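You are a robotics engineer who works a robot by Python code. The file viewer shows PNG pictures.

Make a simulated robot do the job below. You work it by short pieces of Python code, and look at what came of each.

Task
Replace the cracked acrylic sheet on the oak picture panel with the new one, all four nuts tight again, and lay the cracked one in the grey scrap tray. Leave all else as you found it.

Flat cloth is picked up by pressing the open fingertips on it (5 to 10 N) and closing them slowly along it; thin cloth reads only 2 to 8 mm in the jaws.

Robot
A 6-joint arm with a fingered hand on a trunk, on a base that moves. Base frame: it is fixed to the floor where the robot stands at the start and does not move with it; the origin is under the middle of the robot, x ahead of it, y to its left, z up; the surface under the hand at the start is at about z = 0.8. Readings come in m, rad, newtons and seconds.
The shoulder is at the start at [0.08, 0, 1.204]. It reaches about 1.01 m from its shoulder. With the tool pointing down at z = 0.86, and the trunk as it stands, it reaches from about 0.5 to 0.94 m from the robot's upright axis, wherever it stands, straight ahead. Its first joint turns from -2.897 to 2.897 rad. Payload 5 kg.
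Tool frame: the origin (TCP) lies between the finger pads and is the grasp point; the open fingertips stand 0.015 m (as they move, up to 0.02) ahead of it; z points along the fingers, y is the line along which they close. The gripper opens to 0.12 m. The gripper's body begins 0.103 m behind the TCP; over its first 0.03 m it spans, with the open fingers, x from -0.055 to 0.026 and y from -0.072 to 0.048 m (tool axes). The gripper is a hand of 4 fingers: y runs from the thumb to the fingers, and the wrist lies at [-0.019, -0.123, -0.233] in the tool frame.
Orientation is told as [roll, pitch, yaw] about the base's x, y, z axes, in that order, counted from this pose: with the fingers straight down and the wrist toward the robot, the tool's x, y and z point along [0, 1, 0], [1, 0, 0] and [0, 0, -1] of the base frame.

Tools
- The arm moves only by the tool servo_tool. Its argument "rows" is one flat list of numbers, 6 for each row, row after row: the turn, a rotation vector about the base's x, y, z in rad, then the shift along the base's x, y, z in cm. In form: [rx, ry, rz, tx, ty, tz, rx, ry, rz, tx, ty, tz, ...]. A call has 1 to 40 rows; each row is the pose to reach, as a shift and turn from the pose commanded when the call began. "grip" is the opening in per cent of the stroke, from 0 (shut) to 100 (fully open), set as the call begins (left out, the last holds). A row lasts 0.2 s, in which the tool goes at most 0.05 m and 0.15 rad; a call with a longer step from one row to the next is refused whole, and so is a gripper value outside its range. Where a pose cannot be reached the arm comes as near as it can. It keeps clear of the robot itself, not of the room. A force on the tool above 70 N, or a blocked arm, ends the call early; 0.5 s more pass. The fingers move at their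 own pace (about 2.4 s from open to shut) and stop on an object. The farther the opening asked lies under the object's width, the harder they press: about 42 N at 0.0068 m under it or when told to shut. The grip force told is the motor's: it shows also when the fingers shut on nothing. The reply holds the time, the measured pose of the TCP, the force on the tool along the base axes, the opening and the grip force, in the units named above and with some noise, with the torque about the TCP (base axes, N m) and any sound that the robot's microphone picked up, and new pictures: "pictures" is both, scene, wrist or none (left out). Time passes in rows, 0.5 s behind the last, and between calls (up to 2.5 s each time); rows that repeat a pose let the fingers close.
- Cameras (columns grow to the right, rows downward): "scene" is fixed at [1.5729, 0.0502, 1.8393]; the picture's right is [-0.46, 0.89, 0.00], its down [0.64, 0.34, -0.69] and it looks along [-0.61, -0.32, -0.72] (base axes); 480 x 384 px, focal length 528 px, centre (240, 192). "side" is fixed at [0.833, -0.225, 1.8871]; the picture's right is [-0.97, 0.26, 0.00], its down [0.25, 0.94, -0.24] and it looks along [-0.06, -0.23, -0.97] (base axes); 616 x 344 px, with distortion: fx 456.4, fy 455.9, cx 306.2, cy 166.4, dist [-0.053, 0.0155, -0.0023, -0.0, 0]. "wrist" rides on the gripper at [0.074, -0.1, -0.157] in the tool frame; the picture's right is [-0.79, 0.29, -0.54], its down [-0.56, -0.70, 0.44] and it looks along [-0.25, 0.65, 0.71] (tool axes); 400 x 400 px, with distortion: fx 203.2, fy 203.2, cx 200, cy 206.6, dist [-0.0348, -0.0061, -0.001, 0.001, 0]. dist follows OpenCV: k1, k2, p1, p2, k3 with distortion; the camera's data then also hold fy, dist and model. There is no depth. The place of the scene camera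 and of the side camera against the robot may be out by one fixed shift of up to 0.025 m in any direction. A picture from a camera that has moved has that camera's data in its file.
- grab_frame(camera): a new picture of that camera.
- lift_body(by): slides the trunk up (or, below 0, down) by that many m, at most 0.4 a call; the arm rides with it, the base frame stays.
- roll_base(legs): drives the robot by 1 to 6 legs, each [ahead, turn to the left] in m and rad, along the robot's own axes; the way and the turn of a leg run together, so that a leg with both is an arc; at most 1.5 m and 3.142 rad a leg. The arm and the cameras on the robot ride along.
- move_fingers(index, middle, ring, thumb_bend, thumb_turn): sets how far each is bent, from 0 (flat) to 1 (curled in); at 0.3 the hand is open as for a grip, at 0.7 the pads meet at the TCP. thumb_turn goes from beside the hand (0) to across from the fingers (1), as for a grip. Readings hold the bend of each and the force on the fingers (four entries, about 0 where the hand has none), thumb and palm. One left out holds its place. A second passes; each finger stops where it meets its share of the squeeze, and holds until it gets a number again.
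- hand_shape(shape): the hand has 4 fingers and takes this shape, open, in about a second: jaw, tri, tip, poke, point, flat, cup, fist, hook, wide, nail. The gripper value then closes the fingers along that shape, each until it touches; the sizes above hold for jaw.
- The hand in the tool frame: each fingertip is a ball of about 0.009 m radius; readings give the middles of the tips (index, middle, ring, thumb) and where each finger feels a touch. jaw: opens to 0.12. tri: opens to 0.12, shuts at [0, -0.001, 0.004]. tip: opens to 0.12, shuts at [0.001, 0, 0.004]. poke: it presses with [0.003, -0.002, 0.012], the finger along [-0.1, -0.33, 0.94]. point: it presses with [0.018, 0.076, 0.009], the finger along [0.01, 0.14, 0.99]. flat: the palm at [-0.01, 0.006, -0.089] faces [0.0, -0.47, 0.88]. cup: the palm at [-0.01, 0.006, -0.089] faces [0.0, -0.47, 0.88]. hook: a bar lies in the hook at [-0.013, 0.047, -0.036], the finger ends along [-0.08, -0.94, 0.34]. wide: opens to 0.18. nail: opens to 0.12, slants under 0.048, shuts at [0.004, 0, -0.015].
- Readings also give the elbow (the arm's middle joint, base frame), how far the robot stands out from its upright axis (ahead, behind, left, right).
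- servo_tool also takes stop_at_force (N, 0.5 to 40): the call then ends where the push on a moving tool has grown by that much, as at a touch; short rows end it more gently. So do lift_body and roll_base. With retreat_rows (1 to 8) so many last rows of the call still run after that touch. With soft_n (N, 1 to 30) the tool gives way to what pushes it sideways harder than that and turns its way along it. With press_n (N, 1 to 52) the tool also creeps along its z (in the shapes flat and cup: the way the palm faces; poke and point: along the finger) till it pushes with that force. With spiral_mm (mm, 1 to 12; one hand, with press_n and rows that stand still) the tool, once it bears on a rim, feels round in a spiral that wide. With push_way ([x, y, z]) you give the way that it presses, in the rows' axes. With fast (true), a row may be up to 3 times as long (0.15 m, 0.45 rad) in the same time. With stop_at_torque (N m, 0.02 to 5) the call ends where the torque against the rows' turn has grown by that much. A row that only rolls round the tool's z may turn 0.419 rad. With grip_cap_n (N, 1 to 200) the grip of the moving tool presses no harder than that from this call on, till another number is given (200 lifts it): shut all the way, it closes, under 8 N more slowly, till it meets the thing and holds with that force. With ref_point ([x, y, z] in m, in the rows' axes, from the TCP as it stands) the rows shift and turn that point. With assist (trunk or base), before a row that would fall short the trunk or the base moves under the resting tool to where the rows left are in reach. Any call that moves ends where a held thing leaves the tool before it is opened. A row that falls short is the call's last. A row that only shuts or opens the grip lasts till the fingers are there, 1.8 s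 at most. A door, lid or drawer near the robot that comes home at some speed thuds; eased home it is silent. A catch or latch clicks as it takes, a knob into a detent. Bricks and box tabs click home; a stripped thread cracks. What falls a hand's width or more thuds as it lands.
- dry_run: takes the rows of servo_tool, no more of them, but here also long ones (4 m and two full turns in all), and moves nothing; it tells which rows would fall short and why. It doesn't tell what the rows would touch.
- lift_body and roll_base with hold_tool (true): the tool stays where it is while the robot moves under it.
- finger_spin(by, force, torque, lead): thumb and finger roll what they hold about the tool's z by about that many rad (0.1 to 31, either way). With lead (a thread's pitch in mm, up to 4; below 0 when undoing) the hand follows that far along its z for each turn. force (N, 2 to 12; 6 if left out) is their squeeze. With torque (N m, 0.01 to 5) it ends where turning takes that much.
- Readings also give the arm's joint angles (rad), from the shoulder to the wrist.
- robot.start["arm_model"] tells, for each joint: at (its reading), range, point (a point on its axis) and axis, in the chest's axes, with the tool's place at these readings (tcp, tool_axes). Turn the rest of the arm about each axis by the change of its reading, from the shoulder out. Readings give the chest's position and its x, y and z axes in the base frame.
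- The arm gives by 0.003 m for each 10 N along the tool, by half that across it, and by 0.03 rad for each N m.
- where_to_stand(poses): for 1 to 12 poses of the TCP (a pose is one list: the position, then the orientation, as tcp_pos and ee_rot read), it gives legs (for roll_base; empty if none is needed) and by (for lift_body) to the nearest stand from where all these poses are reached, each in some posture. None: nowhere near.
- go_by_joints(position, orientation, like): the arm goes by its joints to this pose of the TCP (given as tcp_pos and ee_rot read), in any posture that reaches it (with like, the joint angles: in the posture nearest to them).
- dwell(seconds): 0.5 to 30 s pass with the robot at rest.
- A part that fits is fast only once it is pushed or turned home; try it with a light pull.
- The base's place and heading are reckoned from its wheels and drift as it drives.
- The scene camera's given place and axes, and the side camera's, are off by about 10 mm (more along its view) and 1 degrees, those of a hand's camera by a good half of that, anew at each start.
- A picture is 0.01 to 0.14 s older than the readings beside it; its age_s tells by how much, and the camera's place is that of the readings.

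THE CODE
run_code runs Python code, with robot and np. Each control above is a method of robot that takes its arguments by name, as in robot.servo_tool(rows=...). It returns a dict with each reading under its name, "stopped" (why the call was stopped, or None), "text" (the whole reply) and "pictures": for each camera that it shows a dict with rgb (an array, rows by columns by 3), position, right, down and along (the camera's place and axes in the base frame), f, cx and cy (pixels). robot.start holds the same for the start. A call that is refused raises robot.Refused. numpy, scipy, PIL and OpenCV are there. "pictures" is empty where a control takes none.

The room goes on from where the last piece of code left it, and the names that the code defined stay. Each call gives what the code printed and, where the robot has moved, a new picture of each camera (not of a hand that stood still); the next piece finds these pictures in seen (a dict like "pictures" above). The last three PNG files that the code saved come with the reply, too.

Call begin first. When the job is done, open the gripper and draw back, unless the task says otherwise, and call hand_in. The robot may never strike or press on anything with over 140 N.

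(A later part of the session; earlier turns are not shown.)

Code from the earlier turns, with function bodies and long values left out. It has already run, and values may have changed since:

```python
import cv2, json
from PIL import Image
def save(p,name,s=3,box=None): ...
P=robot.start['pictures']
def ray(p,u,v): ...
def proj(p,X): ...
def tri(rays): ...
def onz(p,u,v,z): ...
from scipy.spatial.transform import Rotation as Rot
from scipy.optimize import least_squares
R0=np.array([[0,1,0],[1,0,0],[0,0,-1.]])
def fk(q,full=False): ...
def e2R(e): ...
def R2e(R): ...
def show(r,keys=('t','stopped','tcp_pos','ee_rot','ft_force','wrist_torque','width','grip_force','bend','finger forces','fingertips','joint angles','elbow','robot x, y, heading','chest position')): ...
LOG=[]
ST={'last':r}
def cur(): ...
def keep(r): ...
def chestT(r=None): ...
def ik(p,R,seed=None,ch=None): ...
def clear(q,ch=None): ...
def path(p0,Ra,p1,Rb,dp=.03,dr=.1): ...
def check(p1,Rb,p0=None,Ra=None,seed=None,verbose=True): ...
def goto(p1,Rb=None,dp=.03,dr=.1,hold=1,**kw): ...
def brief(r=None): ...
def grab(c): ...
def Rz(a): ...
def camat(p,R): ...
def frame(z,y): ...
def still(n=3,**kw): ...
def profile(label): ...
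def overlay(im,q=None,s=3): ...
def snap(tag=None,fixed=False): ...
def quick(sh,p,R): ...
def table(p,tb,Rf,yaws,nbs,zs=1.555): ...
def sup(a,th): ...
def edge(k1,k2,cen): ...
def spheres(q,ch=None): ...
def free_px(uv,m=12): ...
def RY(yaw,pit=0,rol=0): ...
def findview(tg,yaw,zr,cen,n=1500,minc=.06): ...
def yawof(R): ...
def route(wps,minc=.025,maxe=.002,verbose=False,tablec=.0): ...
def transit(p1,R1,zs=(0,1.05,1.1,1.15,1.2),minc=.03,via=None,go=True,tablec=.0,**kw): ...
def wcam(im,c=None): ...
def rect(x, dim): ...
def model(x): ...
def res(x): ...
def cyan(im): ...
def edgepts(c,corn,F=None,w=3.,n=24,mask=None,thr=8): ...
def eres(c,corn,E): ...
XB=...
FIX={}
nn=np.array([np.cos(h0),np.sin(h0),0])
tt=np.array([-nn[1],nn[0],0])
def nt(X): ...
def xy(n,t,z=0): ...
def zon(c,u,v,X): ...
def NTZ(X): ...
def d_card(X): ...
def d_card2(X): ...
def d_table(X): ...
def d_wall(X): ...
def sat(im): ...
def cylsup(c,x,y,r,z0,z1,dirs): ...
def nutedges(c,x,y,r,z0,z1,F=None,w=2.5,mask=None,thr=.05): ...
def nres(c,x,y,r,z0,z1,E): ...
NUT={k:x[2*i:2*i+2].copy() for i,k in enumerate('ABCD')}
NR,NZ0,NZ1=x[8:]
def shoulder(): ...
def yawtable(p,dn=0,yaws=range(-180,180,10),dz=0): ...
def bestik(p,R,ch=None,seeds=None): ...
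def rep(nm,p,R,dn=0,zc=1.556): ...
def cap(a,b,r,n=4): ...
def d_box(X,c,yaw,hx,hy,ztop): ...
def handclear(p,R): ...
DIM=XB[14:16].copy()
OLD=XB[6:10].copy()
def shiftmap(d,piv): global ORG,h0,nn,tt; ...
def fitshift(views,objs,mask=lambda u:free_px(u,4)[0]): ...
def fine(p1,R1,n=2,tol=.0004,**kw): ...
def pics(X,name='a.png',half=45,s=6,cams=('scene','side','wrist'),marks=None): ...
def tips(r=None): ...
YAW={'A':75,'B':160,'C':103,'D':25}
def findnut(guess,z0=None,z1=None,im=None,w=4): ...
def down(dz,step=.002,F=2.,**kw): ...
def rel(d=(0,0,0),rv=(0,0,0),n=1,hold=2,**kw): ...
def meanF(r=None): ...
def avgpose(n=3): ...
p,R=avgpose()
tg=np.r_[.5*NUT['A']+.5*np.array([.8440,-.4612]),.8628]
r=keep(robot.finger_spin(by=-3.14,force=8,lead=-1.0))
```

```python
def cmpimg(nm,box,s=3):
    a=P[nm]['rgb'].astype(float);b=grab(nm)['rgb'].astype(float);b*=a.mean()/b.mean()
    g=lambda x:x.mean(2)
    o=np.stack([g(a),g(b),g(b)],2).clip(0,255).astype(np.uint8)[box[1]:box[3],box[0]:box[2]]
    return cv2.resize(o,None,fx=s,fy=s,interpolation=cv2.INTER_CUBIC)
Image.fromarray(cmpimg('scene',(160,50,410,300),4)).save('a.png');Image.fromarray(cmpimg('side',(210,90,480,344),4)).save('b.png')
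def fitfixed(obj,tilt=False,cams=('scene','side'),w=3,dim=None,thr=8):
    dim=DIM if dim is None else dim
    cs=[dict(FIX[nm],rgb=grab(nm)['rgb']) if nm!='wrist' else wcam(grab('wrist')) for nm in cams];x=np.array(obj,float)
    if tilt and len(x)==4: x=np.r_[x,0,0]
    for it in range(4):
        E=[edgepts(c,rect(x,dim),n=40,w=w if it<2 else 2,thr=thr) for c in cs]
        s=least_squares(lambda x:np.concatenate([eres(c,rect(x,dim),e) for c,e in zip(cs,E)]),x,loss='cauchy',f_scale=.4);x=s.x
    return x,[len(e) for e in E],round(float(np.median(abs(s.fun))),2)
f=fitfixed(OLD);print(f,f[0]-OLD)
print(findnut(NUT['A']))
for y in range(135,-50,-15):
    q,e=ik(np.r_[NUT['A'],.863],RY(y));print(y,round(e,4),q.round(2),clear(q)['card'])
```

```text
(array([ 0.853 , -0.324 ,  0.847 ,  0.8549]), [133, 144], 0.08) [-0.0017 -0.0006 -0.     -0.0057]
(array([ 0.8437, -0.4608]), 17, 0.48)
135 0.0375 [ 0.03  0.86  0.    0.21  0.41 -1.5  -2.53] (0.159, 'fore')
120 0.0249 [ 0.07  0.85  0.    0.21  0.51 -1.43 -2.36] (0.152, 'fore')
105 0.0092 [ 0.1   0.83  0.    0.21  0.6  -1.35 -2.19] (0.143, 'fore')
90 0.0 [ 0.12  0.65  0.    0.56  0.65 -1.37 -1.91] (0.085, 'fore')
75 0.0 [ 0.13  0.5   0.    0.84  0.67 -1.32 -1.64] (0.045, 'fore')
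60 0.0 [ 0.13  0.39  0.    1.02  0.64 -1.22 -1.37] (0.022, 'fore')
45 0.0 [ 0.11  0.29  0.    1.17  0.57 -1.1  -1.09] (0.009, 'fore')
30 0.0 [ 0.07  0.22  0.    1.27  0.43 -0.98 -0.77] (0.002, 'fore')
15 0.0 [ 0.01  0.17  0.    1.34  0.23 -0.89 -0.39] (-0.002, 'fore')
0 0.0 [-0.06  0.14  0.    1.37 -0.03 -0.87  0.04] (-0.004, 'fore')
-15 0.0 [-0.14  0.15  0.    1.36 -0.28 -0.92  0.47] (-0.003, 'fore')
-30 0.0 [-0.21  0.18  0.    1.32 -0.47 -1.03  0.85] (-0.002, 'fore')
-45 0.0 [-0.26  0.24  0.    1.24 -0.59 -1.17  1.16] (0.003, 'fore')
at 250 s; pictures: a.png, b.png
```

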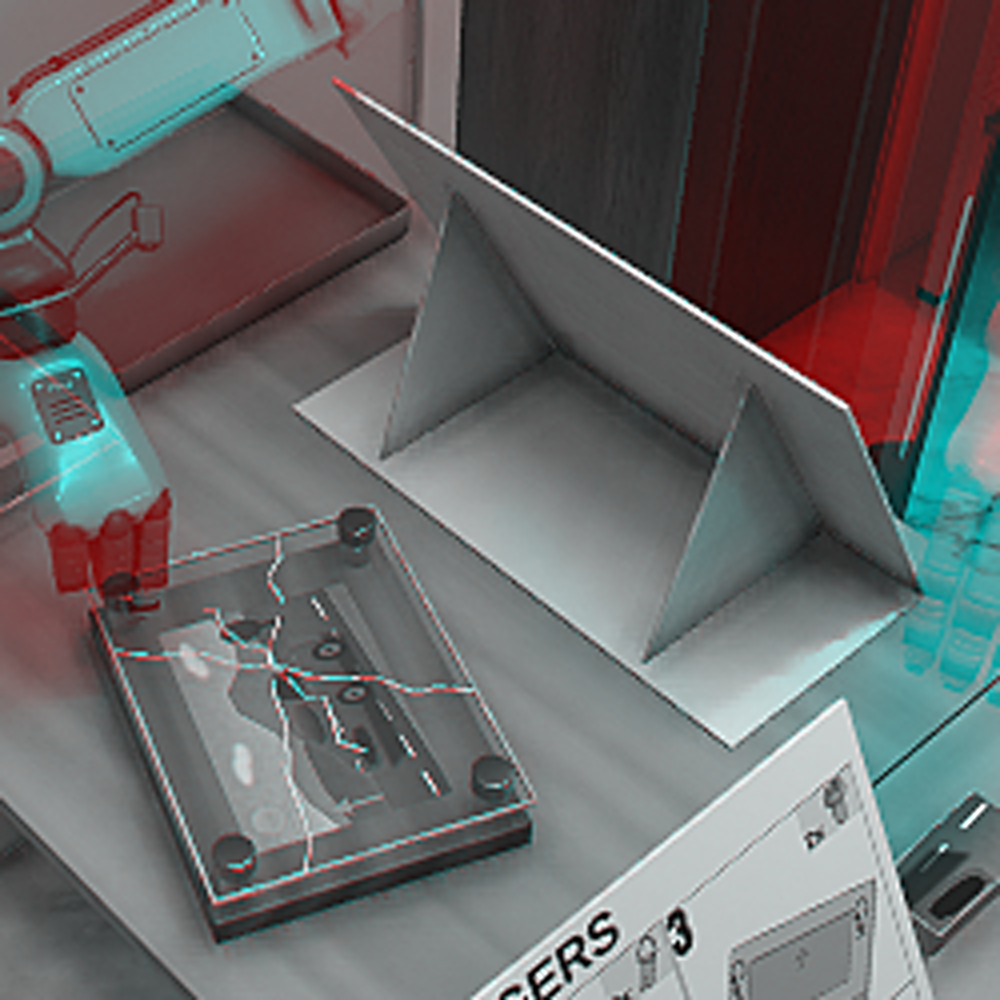

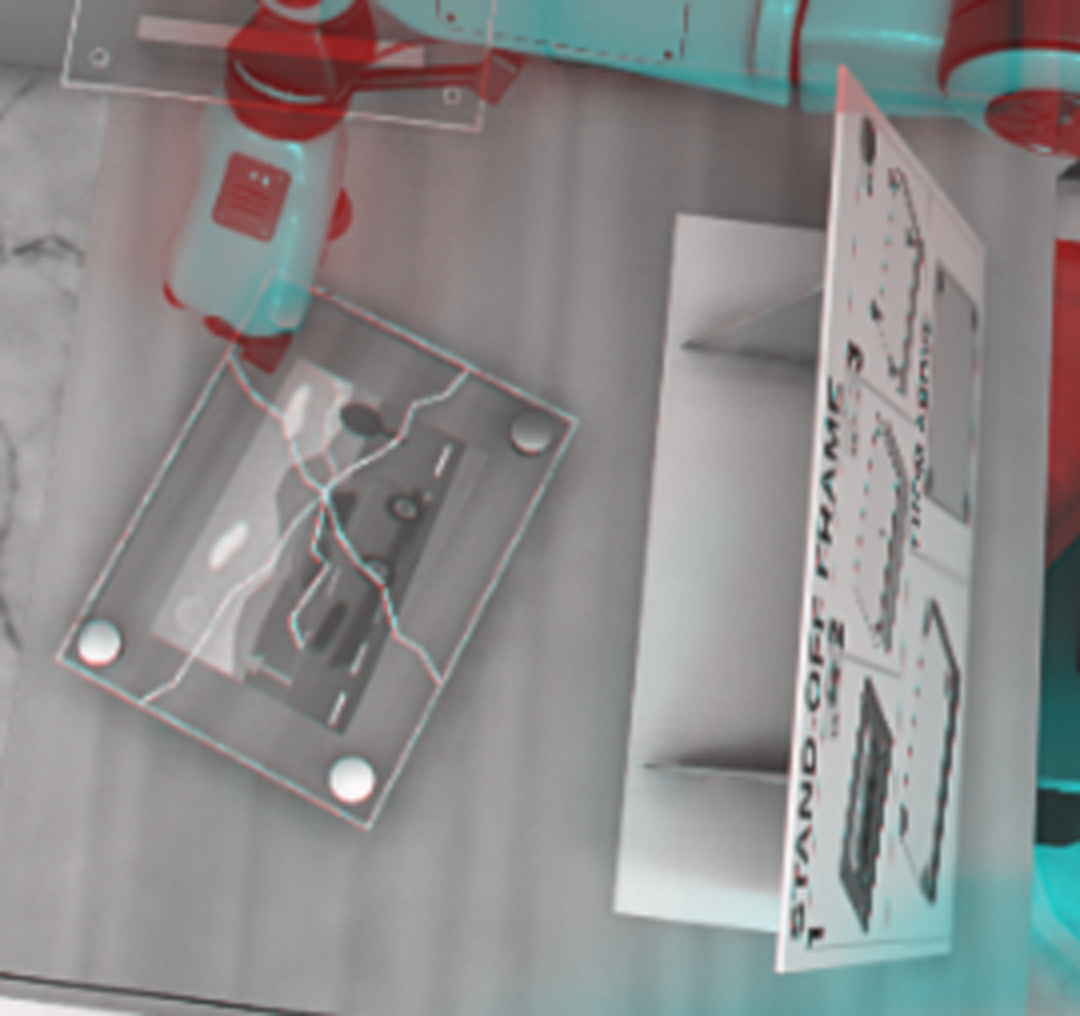

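```python
import time
NOTES=[]
_keep=keep
def keep(r):
    ST['last']=r;LOG.append({k:v for k,v in r.items() if k!='pictures'})
    known=('t:','tcp_pos','ee_rot','ft_force','mean force','wrist_torque','width','grip_force','shape','bend','finger forces','fingertips','touch','joint angles','elbow','joints allow','trunk travel','robot x','stands out','chest ')
    for l in r['text'].split('\n'):
        if l.strip() and not l.startswith(known): print('  >>',r['t'],l);NOTES.append((r['t'],l))
    return r
CMD={}
def sync(n=3): CMD['p'],CMD['R']=avgpose(n)
def cur(): return CMD['p'].copy(),CMD['R'].copy()
def send(poses,**kw):
    p0,Ra=cur();rows=[]
    for p,R in poses: rows+=list(Rot.from_matrix(R@Ra.T).as_rotvec())+list((np.array(p)-p0)*100)
    r=keep(robot.servo_tool(rows=[float(x) for x in rows],**kw))
    if r['stopped'] or 'press_n' in kw or 'soft_n' in kw or 'stop_at_force' in kw or 'stop_at_torque' in kw or 'short' in r['text']:
        if r['stopped']: print('STOPPED',r['stopped'])
        CMD['p'],CMD['R']=np.array(r['tcp_pos']),e2R(r['ee_rot'])
    else: CMD['p'],CMD['R']=np.array(poses[-1][0],float),poses[-1][1]
    return r
def goto(p1,Rb=None,dp=.03,dr=.1,hold=1,**kw):
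    p0,Ra=cur();Rb=Ra if Rb is None else Rb
    poses=[(p0+d,Rot.from_rotvec(rv).as_matrix()@Ra) for rv,d in path(p0,Ra,p1,Rb,dp,dr)]
    poses+=[poses[-1]]*hold
    for i in range(0,len(poses),24):
        r=send(poses[i:i+24],**kw)
        if r['stopped']: break
    return r
def rel(d=(0,0,0),dp=.01,hold=2,**kw): p,R=cur();return goto(p+np.array(d),R,dp=dp,hold=hold,**kw)
def still(n=3,**kw): return send([cur()]*n,**kw)
def yawrange(p,y0,minc=.025,Dmax=.741):
    ok=lambda y:(lambda o:o is not None and o[0]>minc and o[1]<Dmax)(quick(shoulder(),p,RY(y)))
    lo=hi=y0
    while ok(lo-1) and lo>y0-90: lo-=1
    while ok(hi+1) and hi<y0+90: hi+=1
    return lo,hi
t0=time.time();sync();print(time.time()-t0)
keep(robot.lift_body(by=.008,hold_tool=True));sync();print(CMD['p'],ST['last']['chest position'],ST['last']['trunk travel left (down, up)'])
for k in 'ABCD': print(k,yawrange(np.r_[NUT[k],.863],YAW[k]))
still(3,grip=28);print(findnut(NUT['A']),ST['last']['width'],ST['last']['fingertips'])
```

```text
4.3389647006988525
[ 0.8445 -0.4605  0.8639] [0.2347, -0.2718, 1.5589] [-0.839, 0.001]
A (58, 88)
B (139, 192)
C (83, 111)
D (-22, 45)
(array([ 0.8438, -0.4608]), 20, 0.24) 0.0357 [[0.0011, 0.0257, 0.0035], [-0.0098, -0.0045, -0.0561], [-0.0325, -0.0095, -0.0652], [-0.0005, -0.0268, 0.0027]]
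at 256 s; pictures: scene, wrist, side
```

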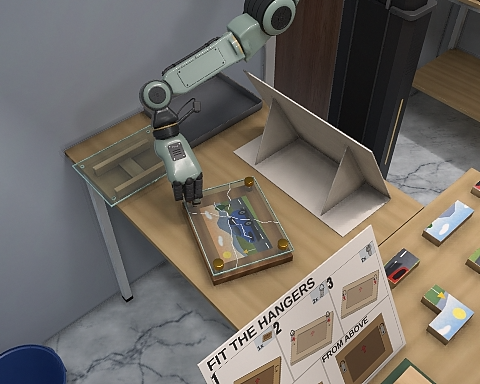

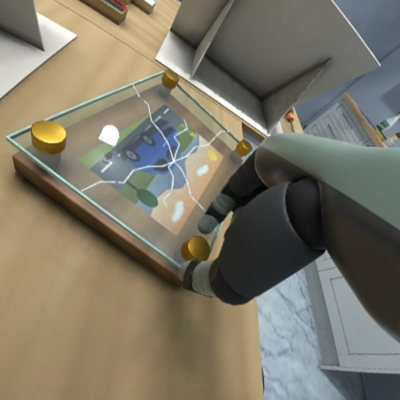

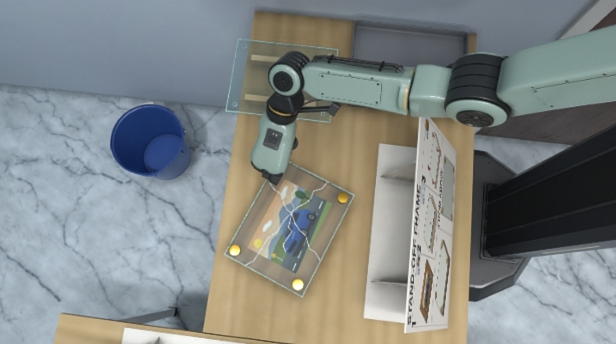

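```python
PO=np.array([.0005,0.,0.])   # pinch centre in the tool frame
def npose(c,z,yaw):
    R=RY(yaw);return np.r_[c[:2],z]-R@PO,R
def turn(c,z,y0,y1,step=5,dz=0): 
    n=int(np.ceil(abs(y1-y0)/step));return [npose(c,z+dz*i/n,y0+(y1-y0)*i/n) for i in range(1,n+1)]
cA=np.array([.8438,-.4608]);zA=.8632
r=send([npose(cA,zA,75)]+turn(cA,zA,75,60)+[npose(cA,zA,60)]*3);brief();print(meanF(),findnut(cA))
r=still(3,grip=15,grip_cap_n=8);brief();print(meanF(),r.get('touch'),r['fingertips'])
for y0,y1 in [(60,66),(66,74),(74,81),(81,88)]:
    r=send(turn(cA,zA,y0,y1)+[npose(cA,zA,y1)]*3);print(y1,np.array(r['tcp_pos'])-CMD['p'],meanF(),r['wrist_torque'],r['finger forces'],r.get('touch'))
r=rel([0,0,.0012],hold=3);print('pull',np.array(r['tcp_pos'])-CMD['p'],meanF(),r['finger forces'])
r=rel([0,0,-.0012],hold=3);print('back',meanF())
r=still(3,grip=28);brief();print(findnut(cA))
```

```text
t 257.1 tcp [0.8457, -0.4591, 0.8632] nt [ 0.9524 -0.1432  0.8632] rot [0.0, 0.002, 0.704] F [0.1, 0.2, -0.4] T [0.02, -0.01, -0.03] w 0.0357 gf 0.0 ff [0.0, 0.1, 0.0, 0.1, 0.0, 0.1] stop None
[-0.06  0.1   0.5 ] (array([ 0.8442, -0.4614]), 20, 0.28)
t 259.0 tcp [0.8455, -0.4592, 0.8634] nt [ 0.9522 -0.1434  0.8634] rot [0.0, 0.002, 0.704] F [-0.6, -0.3, 0.3] T [0.02, -0.06, 0.0] w 0.0235 gf 8.3 ff [5.5, 0.1, 0.1, 0.0, 6.1, 0.1] stop None
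[-0.36 -0.25  0.03] [[0.0004, 0.0116, 0.0046], None, None, [-0.0005, -0.0122, 0.0027]] [[0.0021, 0.0186, 0.004], [-0.0113, -0.0041, -0.0673], [-0.033, -0.0073, -0.0752], [-0.0003, -0.0221, 0.0026]]
66 [0.0012 0.0018 0.0002] [-0.41 -0.62  0.15] [0.01, 0.03, -0.02] [5.4, 0.1, 0.0, 0.0, 6.2, 0.0] [[0.0008, 0.0123, 0.0039], None, None, [-0.0003, -0.0127, 0.0034]]
74 [-0.0003  0.0017  0.0001] [-0.38 -0.69  0.78] [-0.03, -0.01, -0.03] [5.3, 0.1, 0.0, 0.0, 6.7, 0.0] [[0.0002, 0.0116, 0.0035], None, None, [-0.0014, -0.013, 0.003]]
81 [-0.      0.0016  0.0002] [-2.05 -1.11  1.15] [-0.02, 0.02, -0.05] [4.9, 0.0, 0.0, 0.1, 7.2, 0.0] [[0.0, 0.0121, 0.0045], None, None, [-0.0012, -0.013, 0.0032]]
88 [-0.0006  0.0017  0.    ] [-0.7  -1.63  0.94] [0.03, 0.03, -0.02] [4.9, 0.1, 0.1, 0.1, 7.1, 0.1] [[-0.0003, 0.0118, 0.0028], None, None, [-0.0007, -0.0133, 0.0024]]
pull [-0.0007  0.0016 -0.0007] [-0.56 -0.71  0.2 ] [5.2, 0.0, 0.1, 0.1, 6.3, 0.0]
back [-1.73 -1.06  0.27]
t 267.2 tcp [0.8442, -0.4584, 0.8643] nt [ 0.9507 -0.1431  0.8643] rot [-0.003, 0.002, 1.195] F [-1.0, -0.2, 0.8] T [0.02, 0.03, 0.03] w 0.0353 gf 0.1 ff [0.0, 0.0, 0.0, 0.1, 0.1, 0.0] stop None
(array([ 0.843 , -0.4612]), 20, 0.32)
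at 267 s; pictures: scene, wrist, side
```

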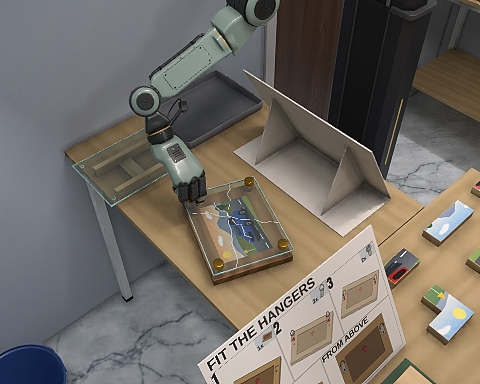

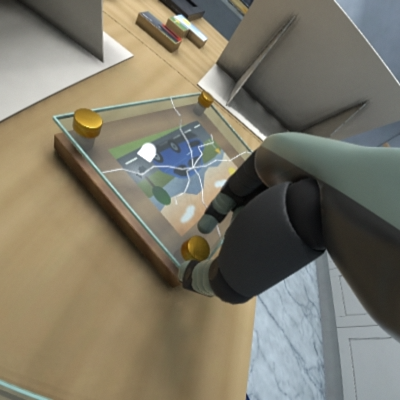

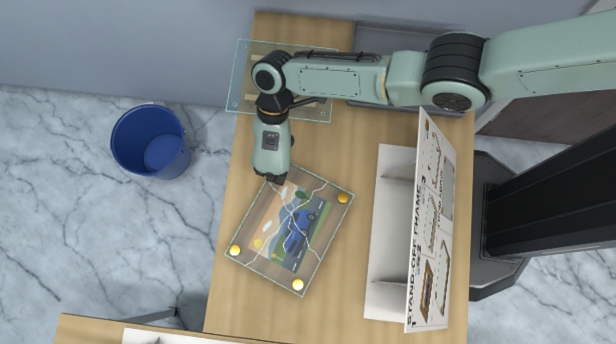

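```python
sync()
def undo(c,z,y0,y1,nmax,pull=.004,op=28,verbose=True):
    # starts open, anywhere in the yaw range; returns True holding the freed nut
    for i in range(nmax):
        yn=yawof_cmd()
        r=send([npose(c,z,yn)]*2+turn(c,z,yn,y0,7)+[npose(c,z,y0)]*2,grip=op) if abs(yn-y0)>.5 else send([npose(c,z,y0)]*2,grip=op)
        F0=meanF()
        r=still(1,grip=15,grip_cap_n=8)
        if r['width']<.019 or min(r['finger forces'][0],r['finger forces'][4])<2: print('bad grip');brief();return None
        r=send(turn(c,z,y0,y1,6)+[npose(c,z+pull/2,y1)]+[npose(c,z+pull,y1)]*4)
        F=meanF();STK[KEY]=STK.get(KEY,0)+abs(y1-y0);tc=r.get('touch') or [None]*4
        if verbose: print(STK[KEY],'F0',F0.round(1),'F',F.round(1),'dz %.4f'%(r['tcp_pos'][2]-z),'w',r['width'],tc[0],tc[3])
        if F[2]>-1.1:
            r=send([npose(c,z+pull+.003,y1)]*5);F=meanF();print('   more pull',F.round(1),'dz %.4f'%(r['tcp_pos'][2]-z),r['width'])
            if F[2]>-1.1: return True
        r=send([npose(c,z,y1)]*2)
    still(2,grip=op)
    return False
def yawof_cmd():
    y=CMD['R'][:,1];return float(np.degrees(np.arctan2(y@tt,y@nn)))
STK={'A':180+28};KEY='A'
cA=np.array([.8438,-.4603]);t0=time.time()
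print(undo(cA,zA,59,88,8),time.time()-t0)
pics(np.r_[cA,.86],half=30,s=9)
```

```text
237 F0 [0.  0.1 0.2] F [ 1.  -2.2 -4.8] dz 0.0004 w 0.0219 [0.0003, 0.0132, 0.005] [-0.0004, -0.011, 0.0035]
266 F0 [ 0.4 -0.4  0. ] F [ 0.3  0.1 -4.6] dz 0.0012 w 0.0193 [0.001, 0.0138, 0.0048] [0.0009, -0.0118, 0.0042]
295 F0 [ 0.3 -0.4  1.1] F [-0.4  1.1 -1.6] dz 0.0021 w 0.018 [0.0007, 0.0133, 0.0046] [-0.0001, -0.0121, 0.0055]
324 F0 [ 0.2  0.1 -0. ] F [ 0.4  0.3 -2.6] dz 0.0004 w 0.0191 [0.0017, 0.0117, 0.0036] [0.0005, -0.0122, 0.0031]
353 F0 [-0.3 -0.3  0.1] F [ 0.6 -0.3 -4.5] dz 0.0006 w 0.0243 [0.0013, 0.0134, 0.0037] [0.0008, -0.0116, 0.0023]
382 F0 [ 0.3 -0.5  0.2] F [ 0.5  0.4 -0.6] dz 0.0028 w 0.0141 [0.0019, 0.0114, 0.0063] [-0.0002, -0.0121, 0.0047]
   more pull [0.5 0.7 0.4] dz 0.0061 0.0137
True 118.25664687156677
at 313 s; pictures: scene, wrist, side, a.png
```

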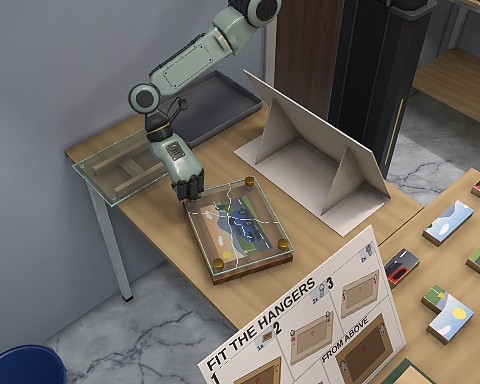

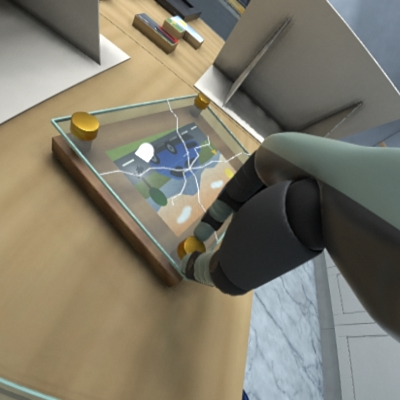

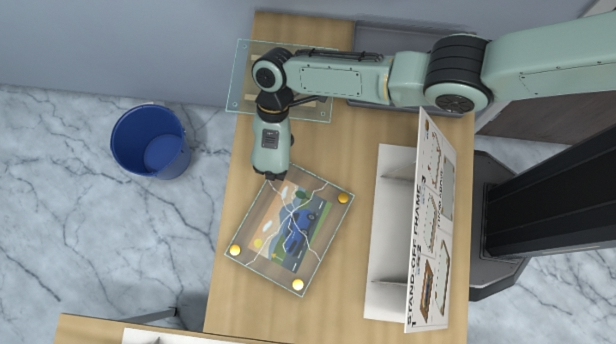

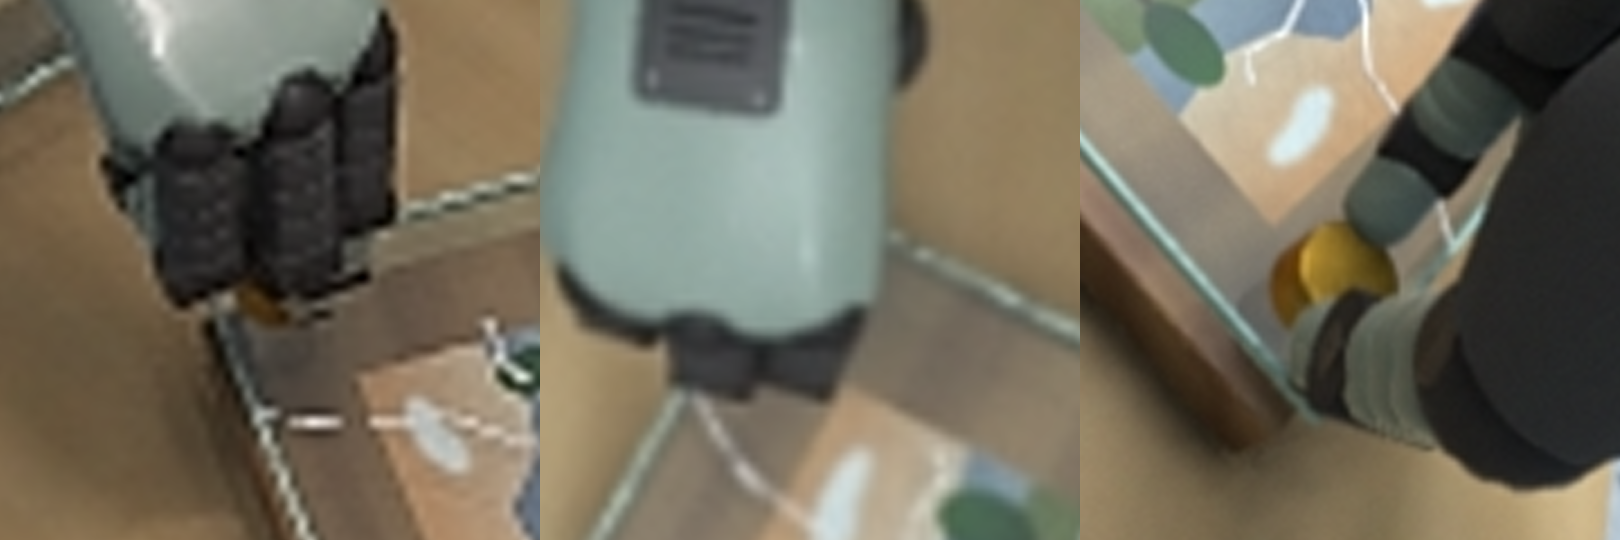

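```python
still(2,grip=34)
NLOC={k:Rz(-XB[9])@(np.r_[NUT[k],0]-np.r_[XB[6:8],0]) for k in 'ABCD'};print(NLOC)
def fitsheet(cs,obj,tilt=False,fixz=False,w=3,dim=None,masks=None,thr=8):
    dim=DIM if dim is None else dim;x=np.array(obj,float)
    if tilt and len(x)==4: x=np.r_[x,0,0]
    z=x[2]
    for it in range(4):
        E=[edgepts(c,rect(x,dim),n=40,w=w if it<2 else 2,thr=thr,mask=None if masks is None else masks[i]) for i,c in enumerate(cs)]
        s=least_squares(lambda x:np.r_[np.concatenate([eres(c,rect(x,dim),e) for c,e in zip(cs,E)]),(x[2]-z)*(1e5 if fixz else 0)],x,loss='cauchy',f_scale=.4);x=s.x
    return x,[len(e) for e in E],round(float(np.median(abs(s.fun))),2)
def nutxy(k,S_): return (Rz(S_[3])@NLOC[k])[:2]+S_[:2]
def nutrise(cs,S_,k):
    dz=0.;Fs=[sat(c) for c in cs];x=nutxy(k,S_);z=S_[2]-.847
    for it in range(4):
        E=[nutedges(c,*x,NR,NZ0+z+dz,NZ1+z+dz,F=F,w=4 if it<2 else 2,thr=.08) for c,F in zip(cs,Fs)]
        s=least_squares(lambda d:np.concatenate([nres(c,*x,NR,NZ0+z+d[0],NZ1+z+d[0],e) for c,e in zip(cs,E)]),[dz],loss='cauchy',f_scale=.5);dz=s.x[0]
    return round(dz*1000,2)
def fixedcam(nm): return dict(FIX[nm],rgb=grab(nm)['rgb'])
rel([0,0,.02]);goto(*npose(cA,.89,70),hold=3)
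c=wcam(grab('wrist'));S_,n_,e_=fitsheet([c],OLD);print(S_,n_,e_);print({k:nutrise([c],S_,k) for k in 'ABC'})
cs=[fixedcam('scene'),fixedcam('side')];S2,n_,e_=fitsheet(cs,OLD);print(S2,n_,e_);print({k:nutrise(cs[:1],S2,k) for k in 'ABCD'})
save(c,'a.png',6,(0,110,230,310))
```

```text
{'A': array([-0.1102, -0.0801,  0.    ]), 'B': array([-0.1102,  0.0801,  0.    ]), 'C': array([0.1095, 0.0796, 0.    ]), 'D': array([ 0.1096, -0.0799,  0.    ])}
[ 0.8531 -0.3247  0.8478  0.8554] [129] 0.09
{'A': np.float64(0.14), 'B': np.float64(-3.38), 'C': np.float64(-0.95)}
[ 0.853  -0.3234  0.8471  0.8524] [138, 147] 0.08
{'A': np.float64(-1.46), 'B': np.float64(-0.5), 'C': np.float64(-1.41), 'D': np.float64(-1.38)}
at 317 s; pictures: scene, wrist, side, a.png
```

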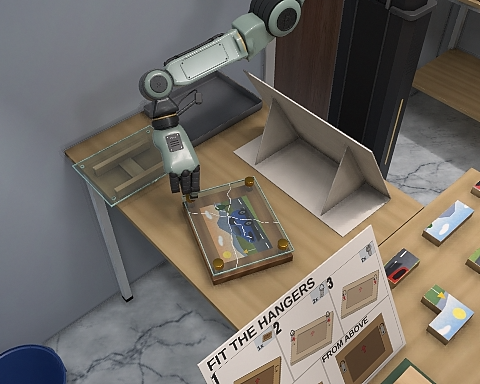

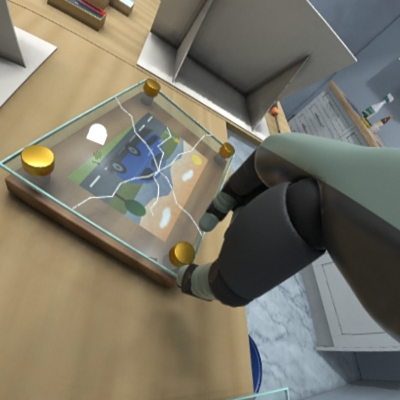

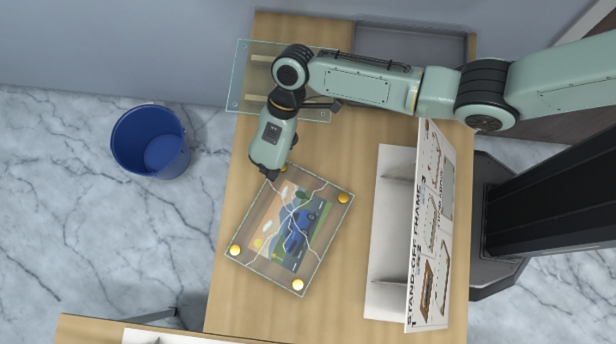

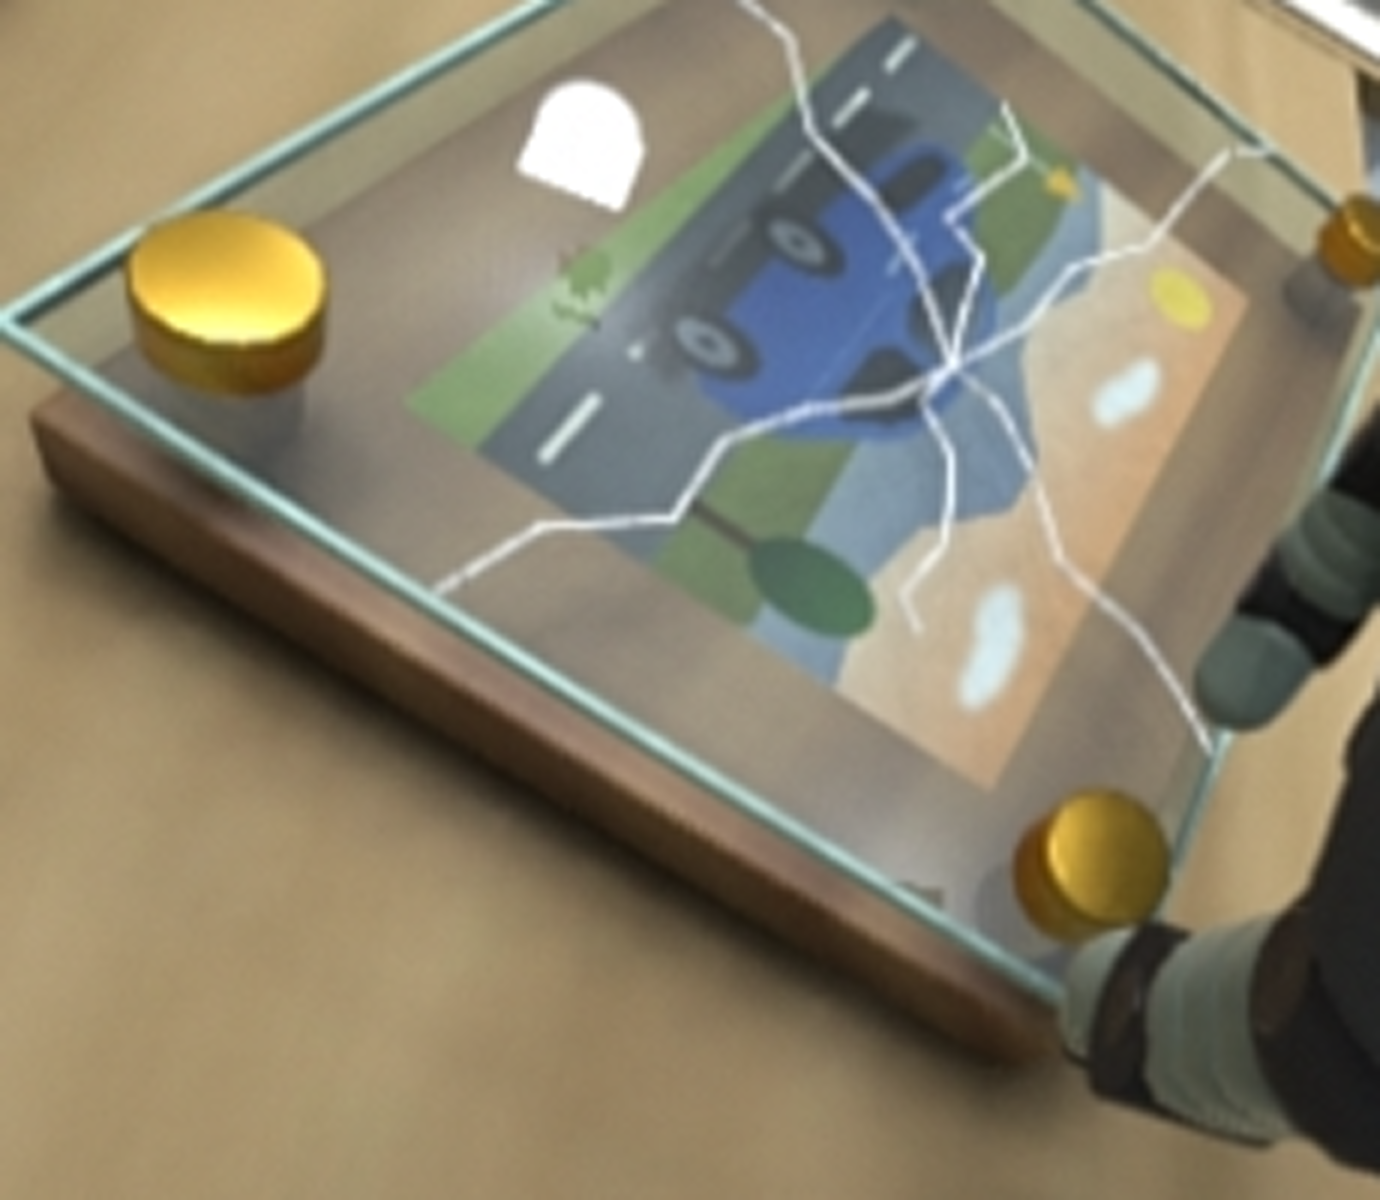

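```python
def probe(p,R,zmin,step=.0008,Fmax=2.5,f=0):
    goto(p,R,dp=.01,hold=3);F0=meanF()[2];out=[];p=np.array(p,float)
    while p[2]>zmin:
        p[2]-=step;r=send([(p.copy(),R)]*3);F=meanF()[2]-F0;out.append((round(p[2],4),round(F,2),round(tips()[f][2],4)))
        if F>Fmax: break
    zt=np.mean([tips(keep(robot.dwell(seconds=.5)))[f][2] for i in range(3)])
    rel([0,0,.012]);return round(zt-.009,4),out[-4:]
R=RY(70);ti=np.array(ST['last']['fingertips'][0])
cA=nutxy('A',S_)*.5+nutxy('A',S2)*.5;print(cA)
# index tip over the nut, thumb hangs outside the panel
print('nut',probe(np.r_[cA,.8595+.009+.005]-R@ti,R,.868))
y=R[:,1]
goto(np.r_[cA+y[:2]*.028,.88]-R@ti,R)
print('sheet',probe(np.r_[cA+y[:2]*.0295,.847+.009+.004]-R@ti,R,.856))
```

```text
[ 0.841  -0.4597]
nut (np.float64(0.8619), [(np.float64(0.8776), np.float64(0.06), np.float64(0.8713)), (np.float64(0.8768), np.float64(1.02), np.float64(0.8709)), (np.float64(0.876), np.float64(1.73), np.float64(0.8708)), (np.float64(0.8752), np.float64(4.25), np.float64(0.871))])
sheet (np.float64(0.8465), [(np.float64(0.8641), np.float64(0.2), np.float64(0.8604)), (np.float64(0.8633), np.float64(0.15), np.float64(0.8569)), (np.float64(0.8625), np.float64(2.3), np.float64(0.8556)), (np.float64(0.8617), np.float64(3.06), np.float64(0.8555))])
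at 331 s; pictures: scene, wrist, side
```

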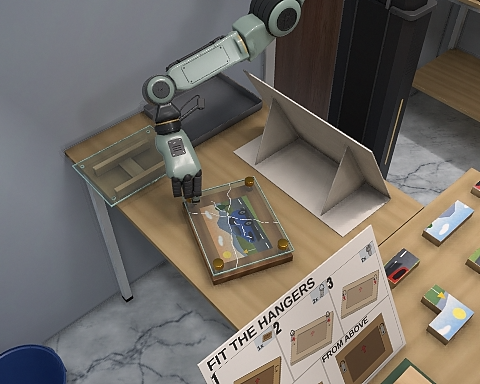

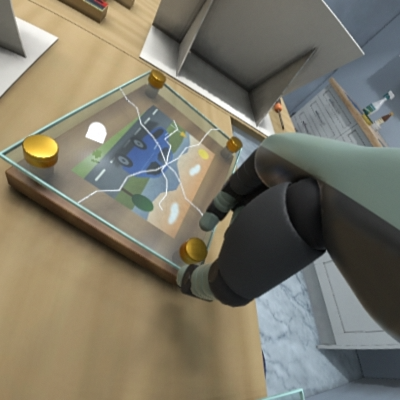

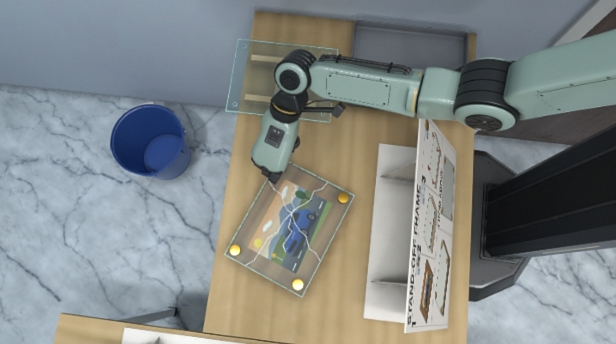

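```python
def undo(c,z,y0,y1,nmax,pull=.003,op=28,cap=9,verbose=True,test=True):
    for i in range(nmax):
        yn=yawof_cmd()
        r=send([npose(c,z,yn)]*1+(turn(c,z,yn,y0,8) if abs(yn-y0)>.5 else [])+[npose(c,z,y0)]*1,grip=op)
        r=still(1,grip=15,grip_cap_n=cap);G=r['ft_force'];tc0=r.get('touch') or [None]*4
        if r['width']<.017 or min(r['finger forces'][0],r['finger forces'][4])<2: print('bad grip');brief();return None
        pl=pull if test else 0
        r=send(turn(c,z,y0,y1,6)+[npose(c,z+pl,y1)]*4)
        F=meanF();STK[KEY]=STK.get(KEY,0)+abs(y1-y0);tc=r.get('touch') or [None]*4
        if verbose: print(STK[KEY],'G',G,'F',F.round(1),'Tz',r['wrist_torque'][2],'dz %.4f'%(r['tcp_pos'][2]-z),'w',r['width'],tc[0],tc[3])
        if test and F[2]>-1.1:
            r=send([npose(c,z+pull+.003,y1)]*5);F=meanF();print('   more pull',F.round(1),'dz %.4f'%(r['tcp_pos'][2]-z),r['width'])
            if F[2]>-1.2:
                if r['width']>.018: return True
                print('slipped');still(2,grip=op);return None
        if test: r=send([npose(c,z,y1)]*1)
    still(2,grip=op)
    return False
def lookpanel(n=2):
    xs=[fitsheet([wcam(grab('wrist'))],OLD)[0] for i in range(n)];return np.mean(xs,0)
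goto(*npose(cA,.875,73),hold=3)
S_=lookpanel();cA=nutxy('A',S_);print(S_,cA,np.array(ST['last']['tcp_pos'])-CMD['p'])
zA=.8624
goto(*npose(cA,zA,73),dp=.005,hold=2,grip=30);print(meanF())
print(undo(cA,zA,59,88,8))
pics(np.r_[cA,.86],half=30,s=9)
```

```text
[ 0.8541 -0.3253  0.8478  0.8537] [ 0.842 -0.461] [-0.0002  0.     -0.0003]
[ 0.54 -0.21  1.1 ]
411 G [1.4, 1.4, 3.4] F [ 2.4  1.4 -3.2] Tz -0.02 dz 0.0008 w 0.0178 [0.0014, 0.0139, 0.0048] [-0.0018, -0.0105, 0.0025]
440 G [1.8, 0.3, -0.2] F [-0.6  2.  -0.7] Tz -0.02 dz 0.0014 w 0.0162 [0.0012, 0.014, 0.0051] [0.0003, -0.0114, 0.0034]
   more pull [0.3 1.4 0. ] dz 0.0041 0.0155
slipped
None
at 347 s; pictures: scene, wrist, side, a.png
```

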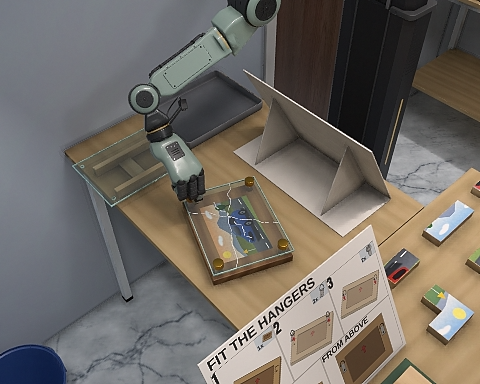

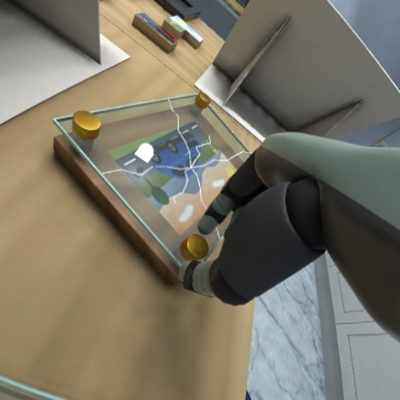

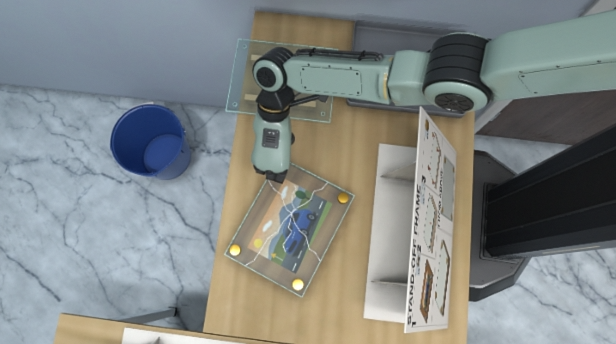

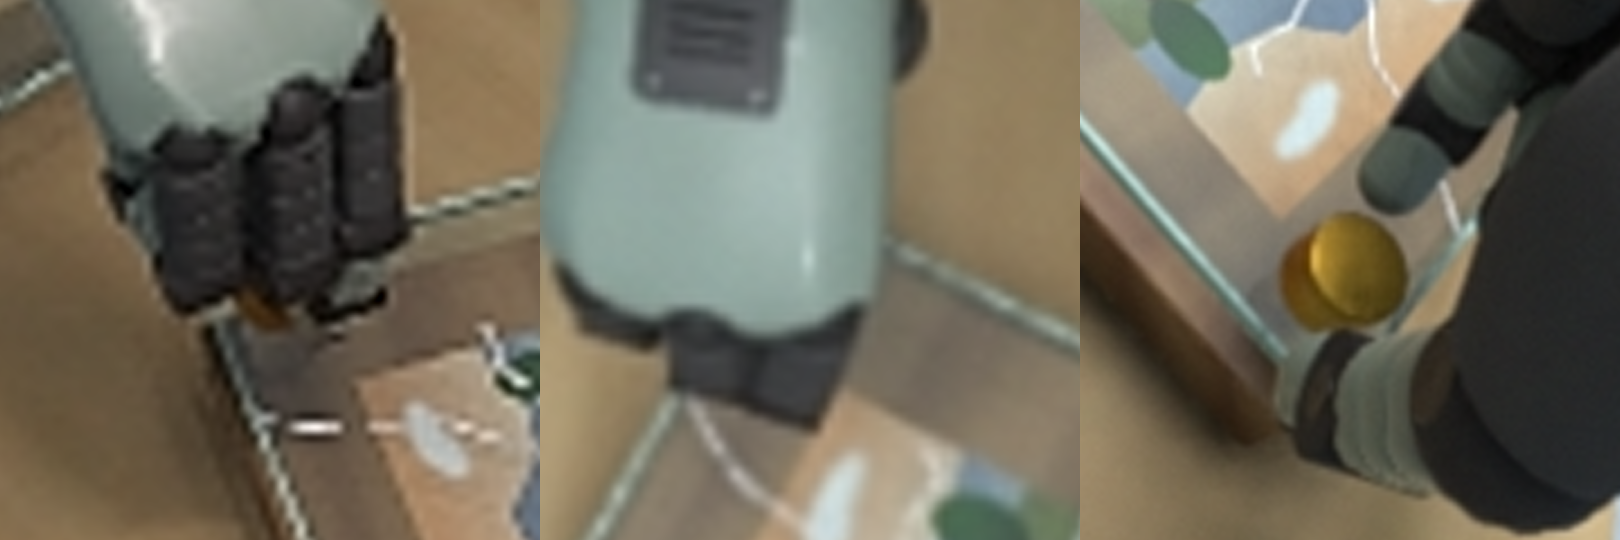

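```python
for r in LOG:
    if r['grip_force']>3 and r['t']>268:
        f=r['fingertips'];tc=r.get('touch') or [None]*4
        print(r['t'],r['tcp_pos'],'F',np.round(r.get('mean force',r['ft_force']),1),'w',r['width'],'ff',r['finger forces'][0],r['finger forces'][4],f[0],f[3],tc[0],tc[3])
```

```text
272.2 [0.8432, -0.462, 0.8621] F [-0.3  0.  -0. ] w 0.0223 ff 6.0 7.0 [0.0013, 0.0195, 0.0042] [0.0, -0.0189, 0.0028] [0.0015, 0.0141, 0.0052] [0.0014, -0.0116, 0.0042]
274.4 [0.8434, -0.461, 0.8636] F [ 1.  -2.2 -4.8] w 0.0219 ff 5.3 6.0 [0.001, 0.0194, 0.005] [0.0, -0.0189, 0.0028] [0.0003, 0.0132, 0.005] [-0.0004, -0.011, 0.0035]
274.9 [0.8425, -0.4617, 0.8625] F [0.9 0.1 0.7] w 0.022 ff 5.6 6.3 [0.001, 0.0194, 0.005] [0.0, -0.0189, 0.0028] [0.0009, 0.0125, 0.0046] [-0.0001, -0.0103, 0.0049]
279.0 [0.8437, -0.4614, 0.8616] F [-0.3 -0.1 -0.2] w 0.024 ff 5.4 5.8 [0.0008, 0.0186, 0.0033] [-0.0001, -0.0203, 0.0027] [0.0011, 0.013, 0.004] [0.0012, -0.0124, 0.0029]
281.2 [0.8429, -0.461, 0.8644] F [ 0.3  0.1 -4.6] w 0.0193 ff 6.0 5.6 [0.0008, 0.0196, 0.0047] [0.0003, -0.0193, 0.0045] [0.001, 0.0138, 0.0048] [0.0009, -0.0118, 0.0042]
282.3 [0.8442, -0.4619, 0.8622] F [1.2 1.6 2.2] w 0.0193 ff 8.0 5.8 [0.0008, 0.0196, 0.0047] [0.0001, -0.0195, 0.0037] [0.0017, 0.013, 0.0057] [0.0012, -0.0106, 0.0029]
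286.5 [0.8427, -0.4611, 0.8623] F [ 0.7 -0.1  0.8] w 0.0212 ff 5.5 4.9 [0.002, 0.0158, 0.0041] [-0.0001, -0.0168, 0.0015] [0.0019, 0.0128, 0.0043] [0.0014, -0.0122, 0.002]
289.1 [0.8427, -0.4606, 0.8653] F [-0.4  1.1 -1.6] w 0.018 ff 2.1 1.2 [0.0024, 0.0172, 0.0053] [0.0006, -0.0185, 0.0029] [0.0007, 0.0133, 0.0046] [-0.0001, -0.0121, 0.0055]
294.5 [0.8429, -0.4615, 0.8624] F [ 0.2 -0.2  0.1] w 0.0203 ff 5.6 5.4 [0.002, 0.0159, 0.0035] [-0.0002, -0.0176, 0.003] [0.0023, 0.0125, 0.0047] [0.0002, -0.0118, 0.0021]
296.7 [0.8437, -0.4611, 0.8636] F [ 0.4  0.3 -2.6] w 0.0191 ff 4.6 4.1 [0.002, 0.0159, 0.0035] [0.0009, -0.0167, 0.0029] [0.0017, 0.0117, 0.0036] [0.0005, -0.0122, 0.0031]
297.2 [0.8445, -0.4602, 0.8617] F [-0.6  0.4  2. ] w 0.0191 ff 5.0 5.1 [0.002, 0.0159, 0.0035] [0.0009, -0.0167, 0.0029] [0.0019, 0.0114, 0.0045] [0.0007, -0.0123, 0.003]
301.7 [0.8432, -0.4615, 0.8614] F [ 0.1 -0.3 -0. ] w 0.0247 ff 5.4 5.2 [0.0012, 0.0204, 0.0041] [-0.0006, -0.0204, 0.0028] [0.0011, 0.0128, 0.0047] [0.0012, -0.0122, 0.003]
303.9 [0.8444, -0.4608, 0.8638] F [ 0.6 -0.3 -4.5] w 0.0243 ff 4.9 5.0 [0.0012, 0.0204, 0.0041] [0.0008, -0.0199, 0.0029] [0.0013, 0.0134, 0.0037] [0.0008, -0.0116, 0.0023]
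304.8 [0.844, -0.4606, 0.8618] F [0.3 1.1 2.1] w 0.0221 ff 6.4 5.5 [0.0014, 0.0201, 0.0051] [0.0006, -0.0183, 0.0027] [0.0017, 0.0127, 0.0052] [0.0006, -0.0109, 0.0043]
309.1 [0.8432, -0.4619, 0.8617] F [ 0.6 -0.1  0.3] w 0.0208 ff 6.2 5.6 [0.0017, 0.0165, 0.0054] [0.0004, -0.02, 0.0027] [0.0008, 0.013, 0.004] [0.0, -0.0127, 0.0029]
335.6 [0.8426, -0.4601, 0.8625] F [1.4 0.4 3.4] w 0.0195 ff 9.9 6.7 [0.0013, 0.019, 0.0046] [0.0004, -0.0196, 0.0033] [0.0004, 0.0151, 0.0074] [0.0006, -0.011, 0.0032]
337.9 [0.8418, -0.4614, 0.8632] F [ 2.4  1.4 -3.2] w 0.0178 ff 7.1 4.6 [0.0018, 0.0165, 0.0044] [-0.0008, -0.0165, 0.0031] [0.0014, 0.0139, 0.0048] [-0.0018, -0.0105, 0.0025]
338.6 [0.8413, -0.4611, 0.8621] F [0.7 2.5 0.5] w 0.0196 ff 4.9 2.6 [0.001, 0.0183, 0.0046] [0.0008, -0.018, 0.003] [0.0013, 0.0123, 0.0061] [0.0001, -0.0116, 0.0036]
342.5 [0.843, -0.461, 0.8604] F [ 1.5  0.5 -0.1] w 0.0247 ff 7.5 5.1 [0.003, 0.0214, 0.005] [0.0008, -0.0186, 0.0019] [0.0024, 0.0142, 0.0049] [0.0001, -0.0113, 0.0032]
at 347 s; pictures: none, as the robot has not moved
```

```python
def holding(r=None):
    r=r or ST['last'];tc=r.get('touch') or [None]*4
    return tc[0] is not None and tc[3] is not None and tc[0][1]-tc[3][1]>.019 and min(r['finger forces'][0],r['finger forces'][4])>2
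def undo(c,z,y0,y1,nmax,pull=.003,op=28,cap=10,verbose=True,test=True):
    for i in range(nmax):
        yn=yawof_cmd()
        r=send([npose(c,z,yn)]*2+(turn(c,z,yn,y0,8) if abs(yn-y0)>.5 else [])+[npose(c,z,y0)]*1,grip=op)
        r=still(1,grip=0,grip_cap_n=cap);G=r['ft_force']
        if not holding(r): print('bad grip');brief();return None
        pl=pull if test else 0
        r=send(turn(c,z,y0,y1,6)+[npose(c,z+pl,y1)]*4)
        F=meanF();STK[KEY]=STK.get(KEY,0)+abs(y1-y0);tc=r.get('touch') or [None]*4
        if verbose: print(STK[KEY],'G',G,'F',F.round(1),'Tz',r['wrist_torque'][2],'dz %.4f'%(r['tcp_pos'][2]-z),'w',r['width'],r['finger forces'][0],tc[0],tc[3])
        if test and F[2]>-1.1:
            r=send([npose(c,z+pull+.003,y1)]*5);F=meanF();print('   more pull',F.round(1),'dz %.4f'%(r['tcp_pos'][2]-z),r['width'],r.get('touch'))
            if F[2]>-1.2:
                if holding(r): return True
                print('slipped');return None
        if test: r=send([npose(c,z,y1)]*1)
    still(2,grip=op)
    return False
goto(*npose(cA,zA+.0004,88),dp=.005,hold=1,grip=30)
print(undo(cA,zA+.0004,59,88,10))
pics(np.r_[cA,.86],half=30,s=9)
```

```text
469 G [0.6, -0.5, -0.5] F [-0.9  0.4 -1.3] Tz 0.0 dz 0.0024 w 0.0153 3.7 [0.0021, 0.0144, 0.0053] [0.0001, -0.0102, 0.004]
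498 G [1.7, 1.0, -0.3] F [ 3.4  0.  -3.3] Tz -0.02 dz 0.0015 w 0.0195 8.2 [0.0002, 0.0134, 0.0044] [-0.0001, -0.0108, 0.0022]
527 G [2.6, 1.1, 2.3] F [ 2.6  1.9 -1.9] Tz -0.01 dz 0.0000 w 0.0147 10.1 [0.0016, 0.0136, 0.0048] [0.0001, -0.0107, 0.0028]
bad grip
t 373.5 tcp [0.8416, -0.4616, 0.8628] nt [ 0.9494 -0.147   0.8628] rot [0.0, -0.004, 0.68] F [1.6, 0.5, 2.8] T [-0.14, 0.22, -0.01] w 0.0141 gf 10.0 ff [1.4, 0.1, 0.1, 0.0, 1.9, 0.0] stop None
None
at 373 s; pictures: scene, wrist, side, a.png
```

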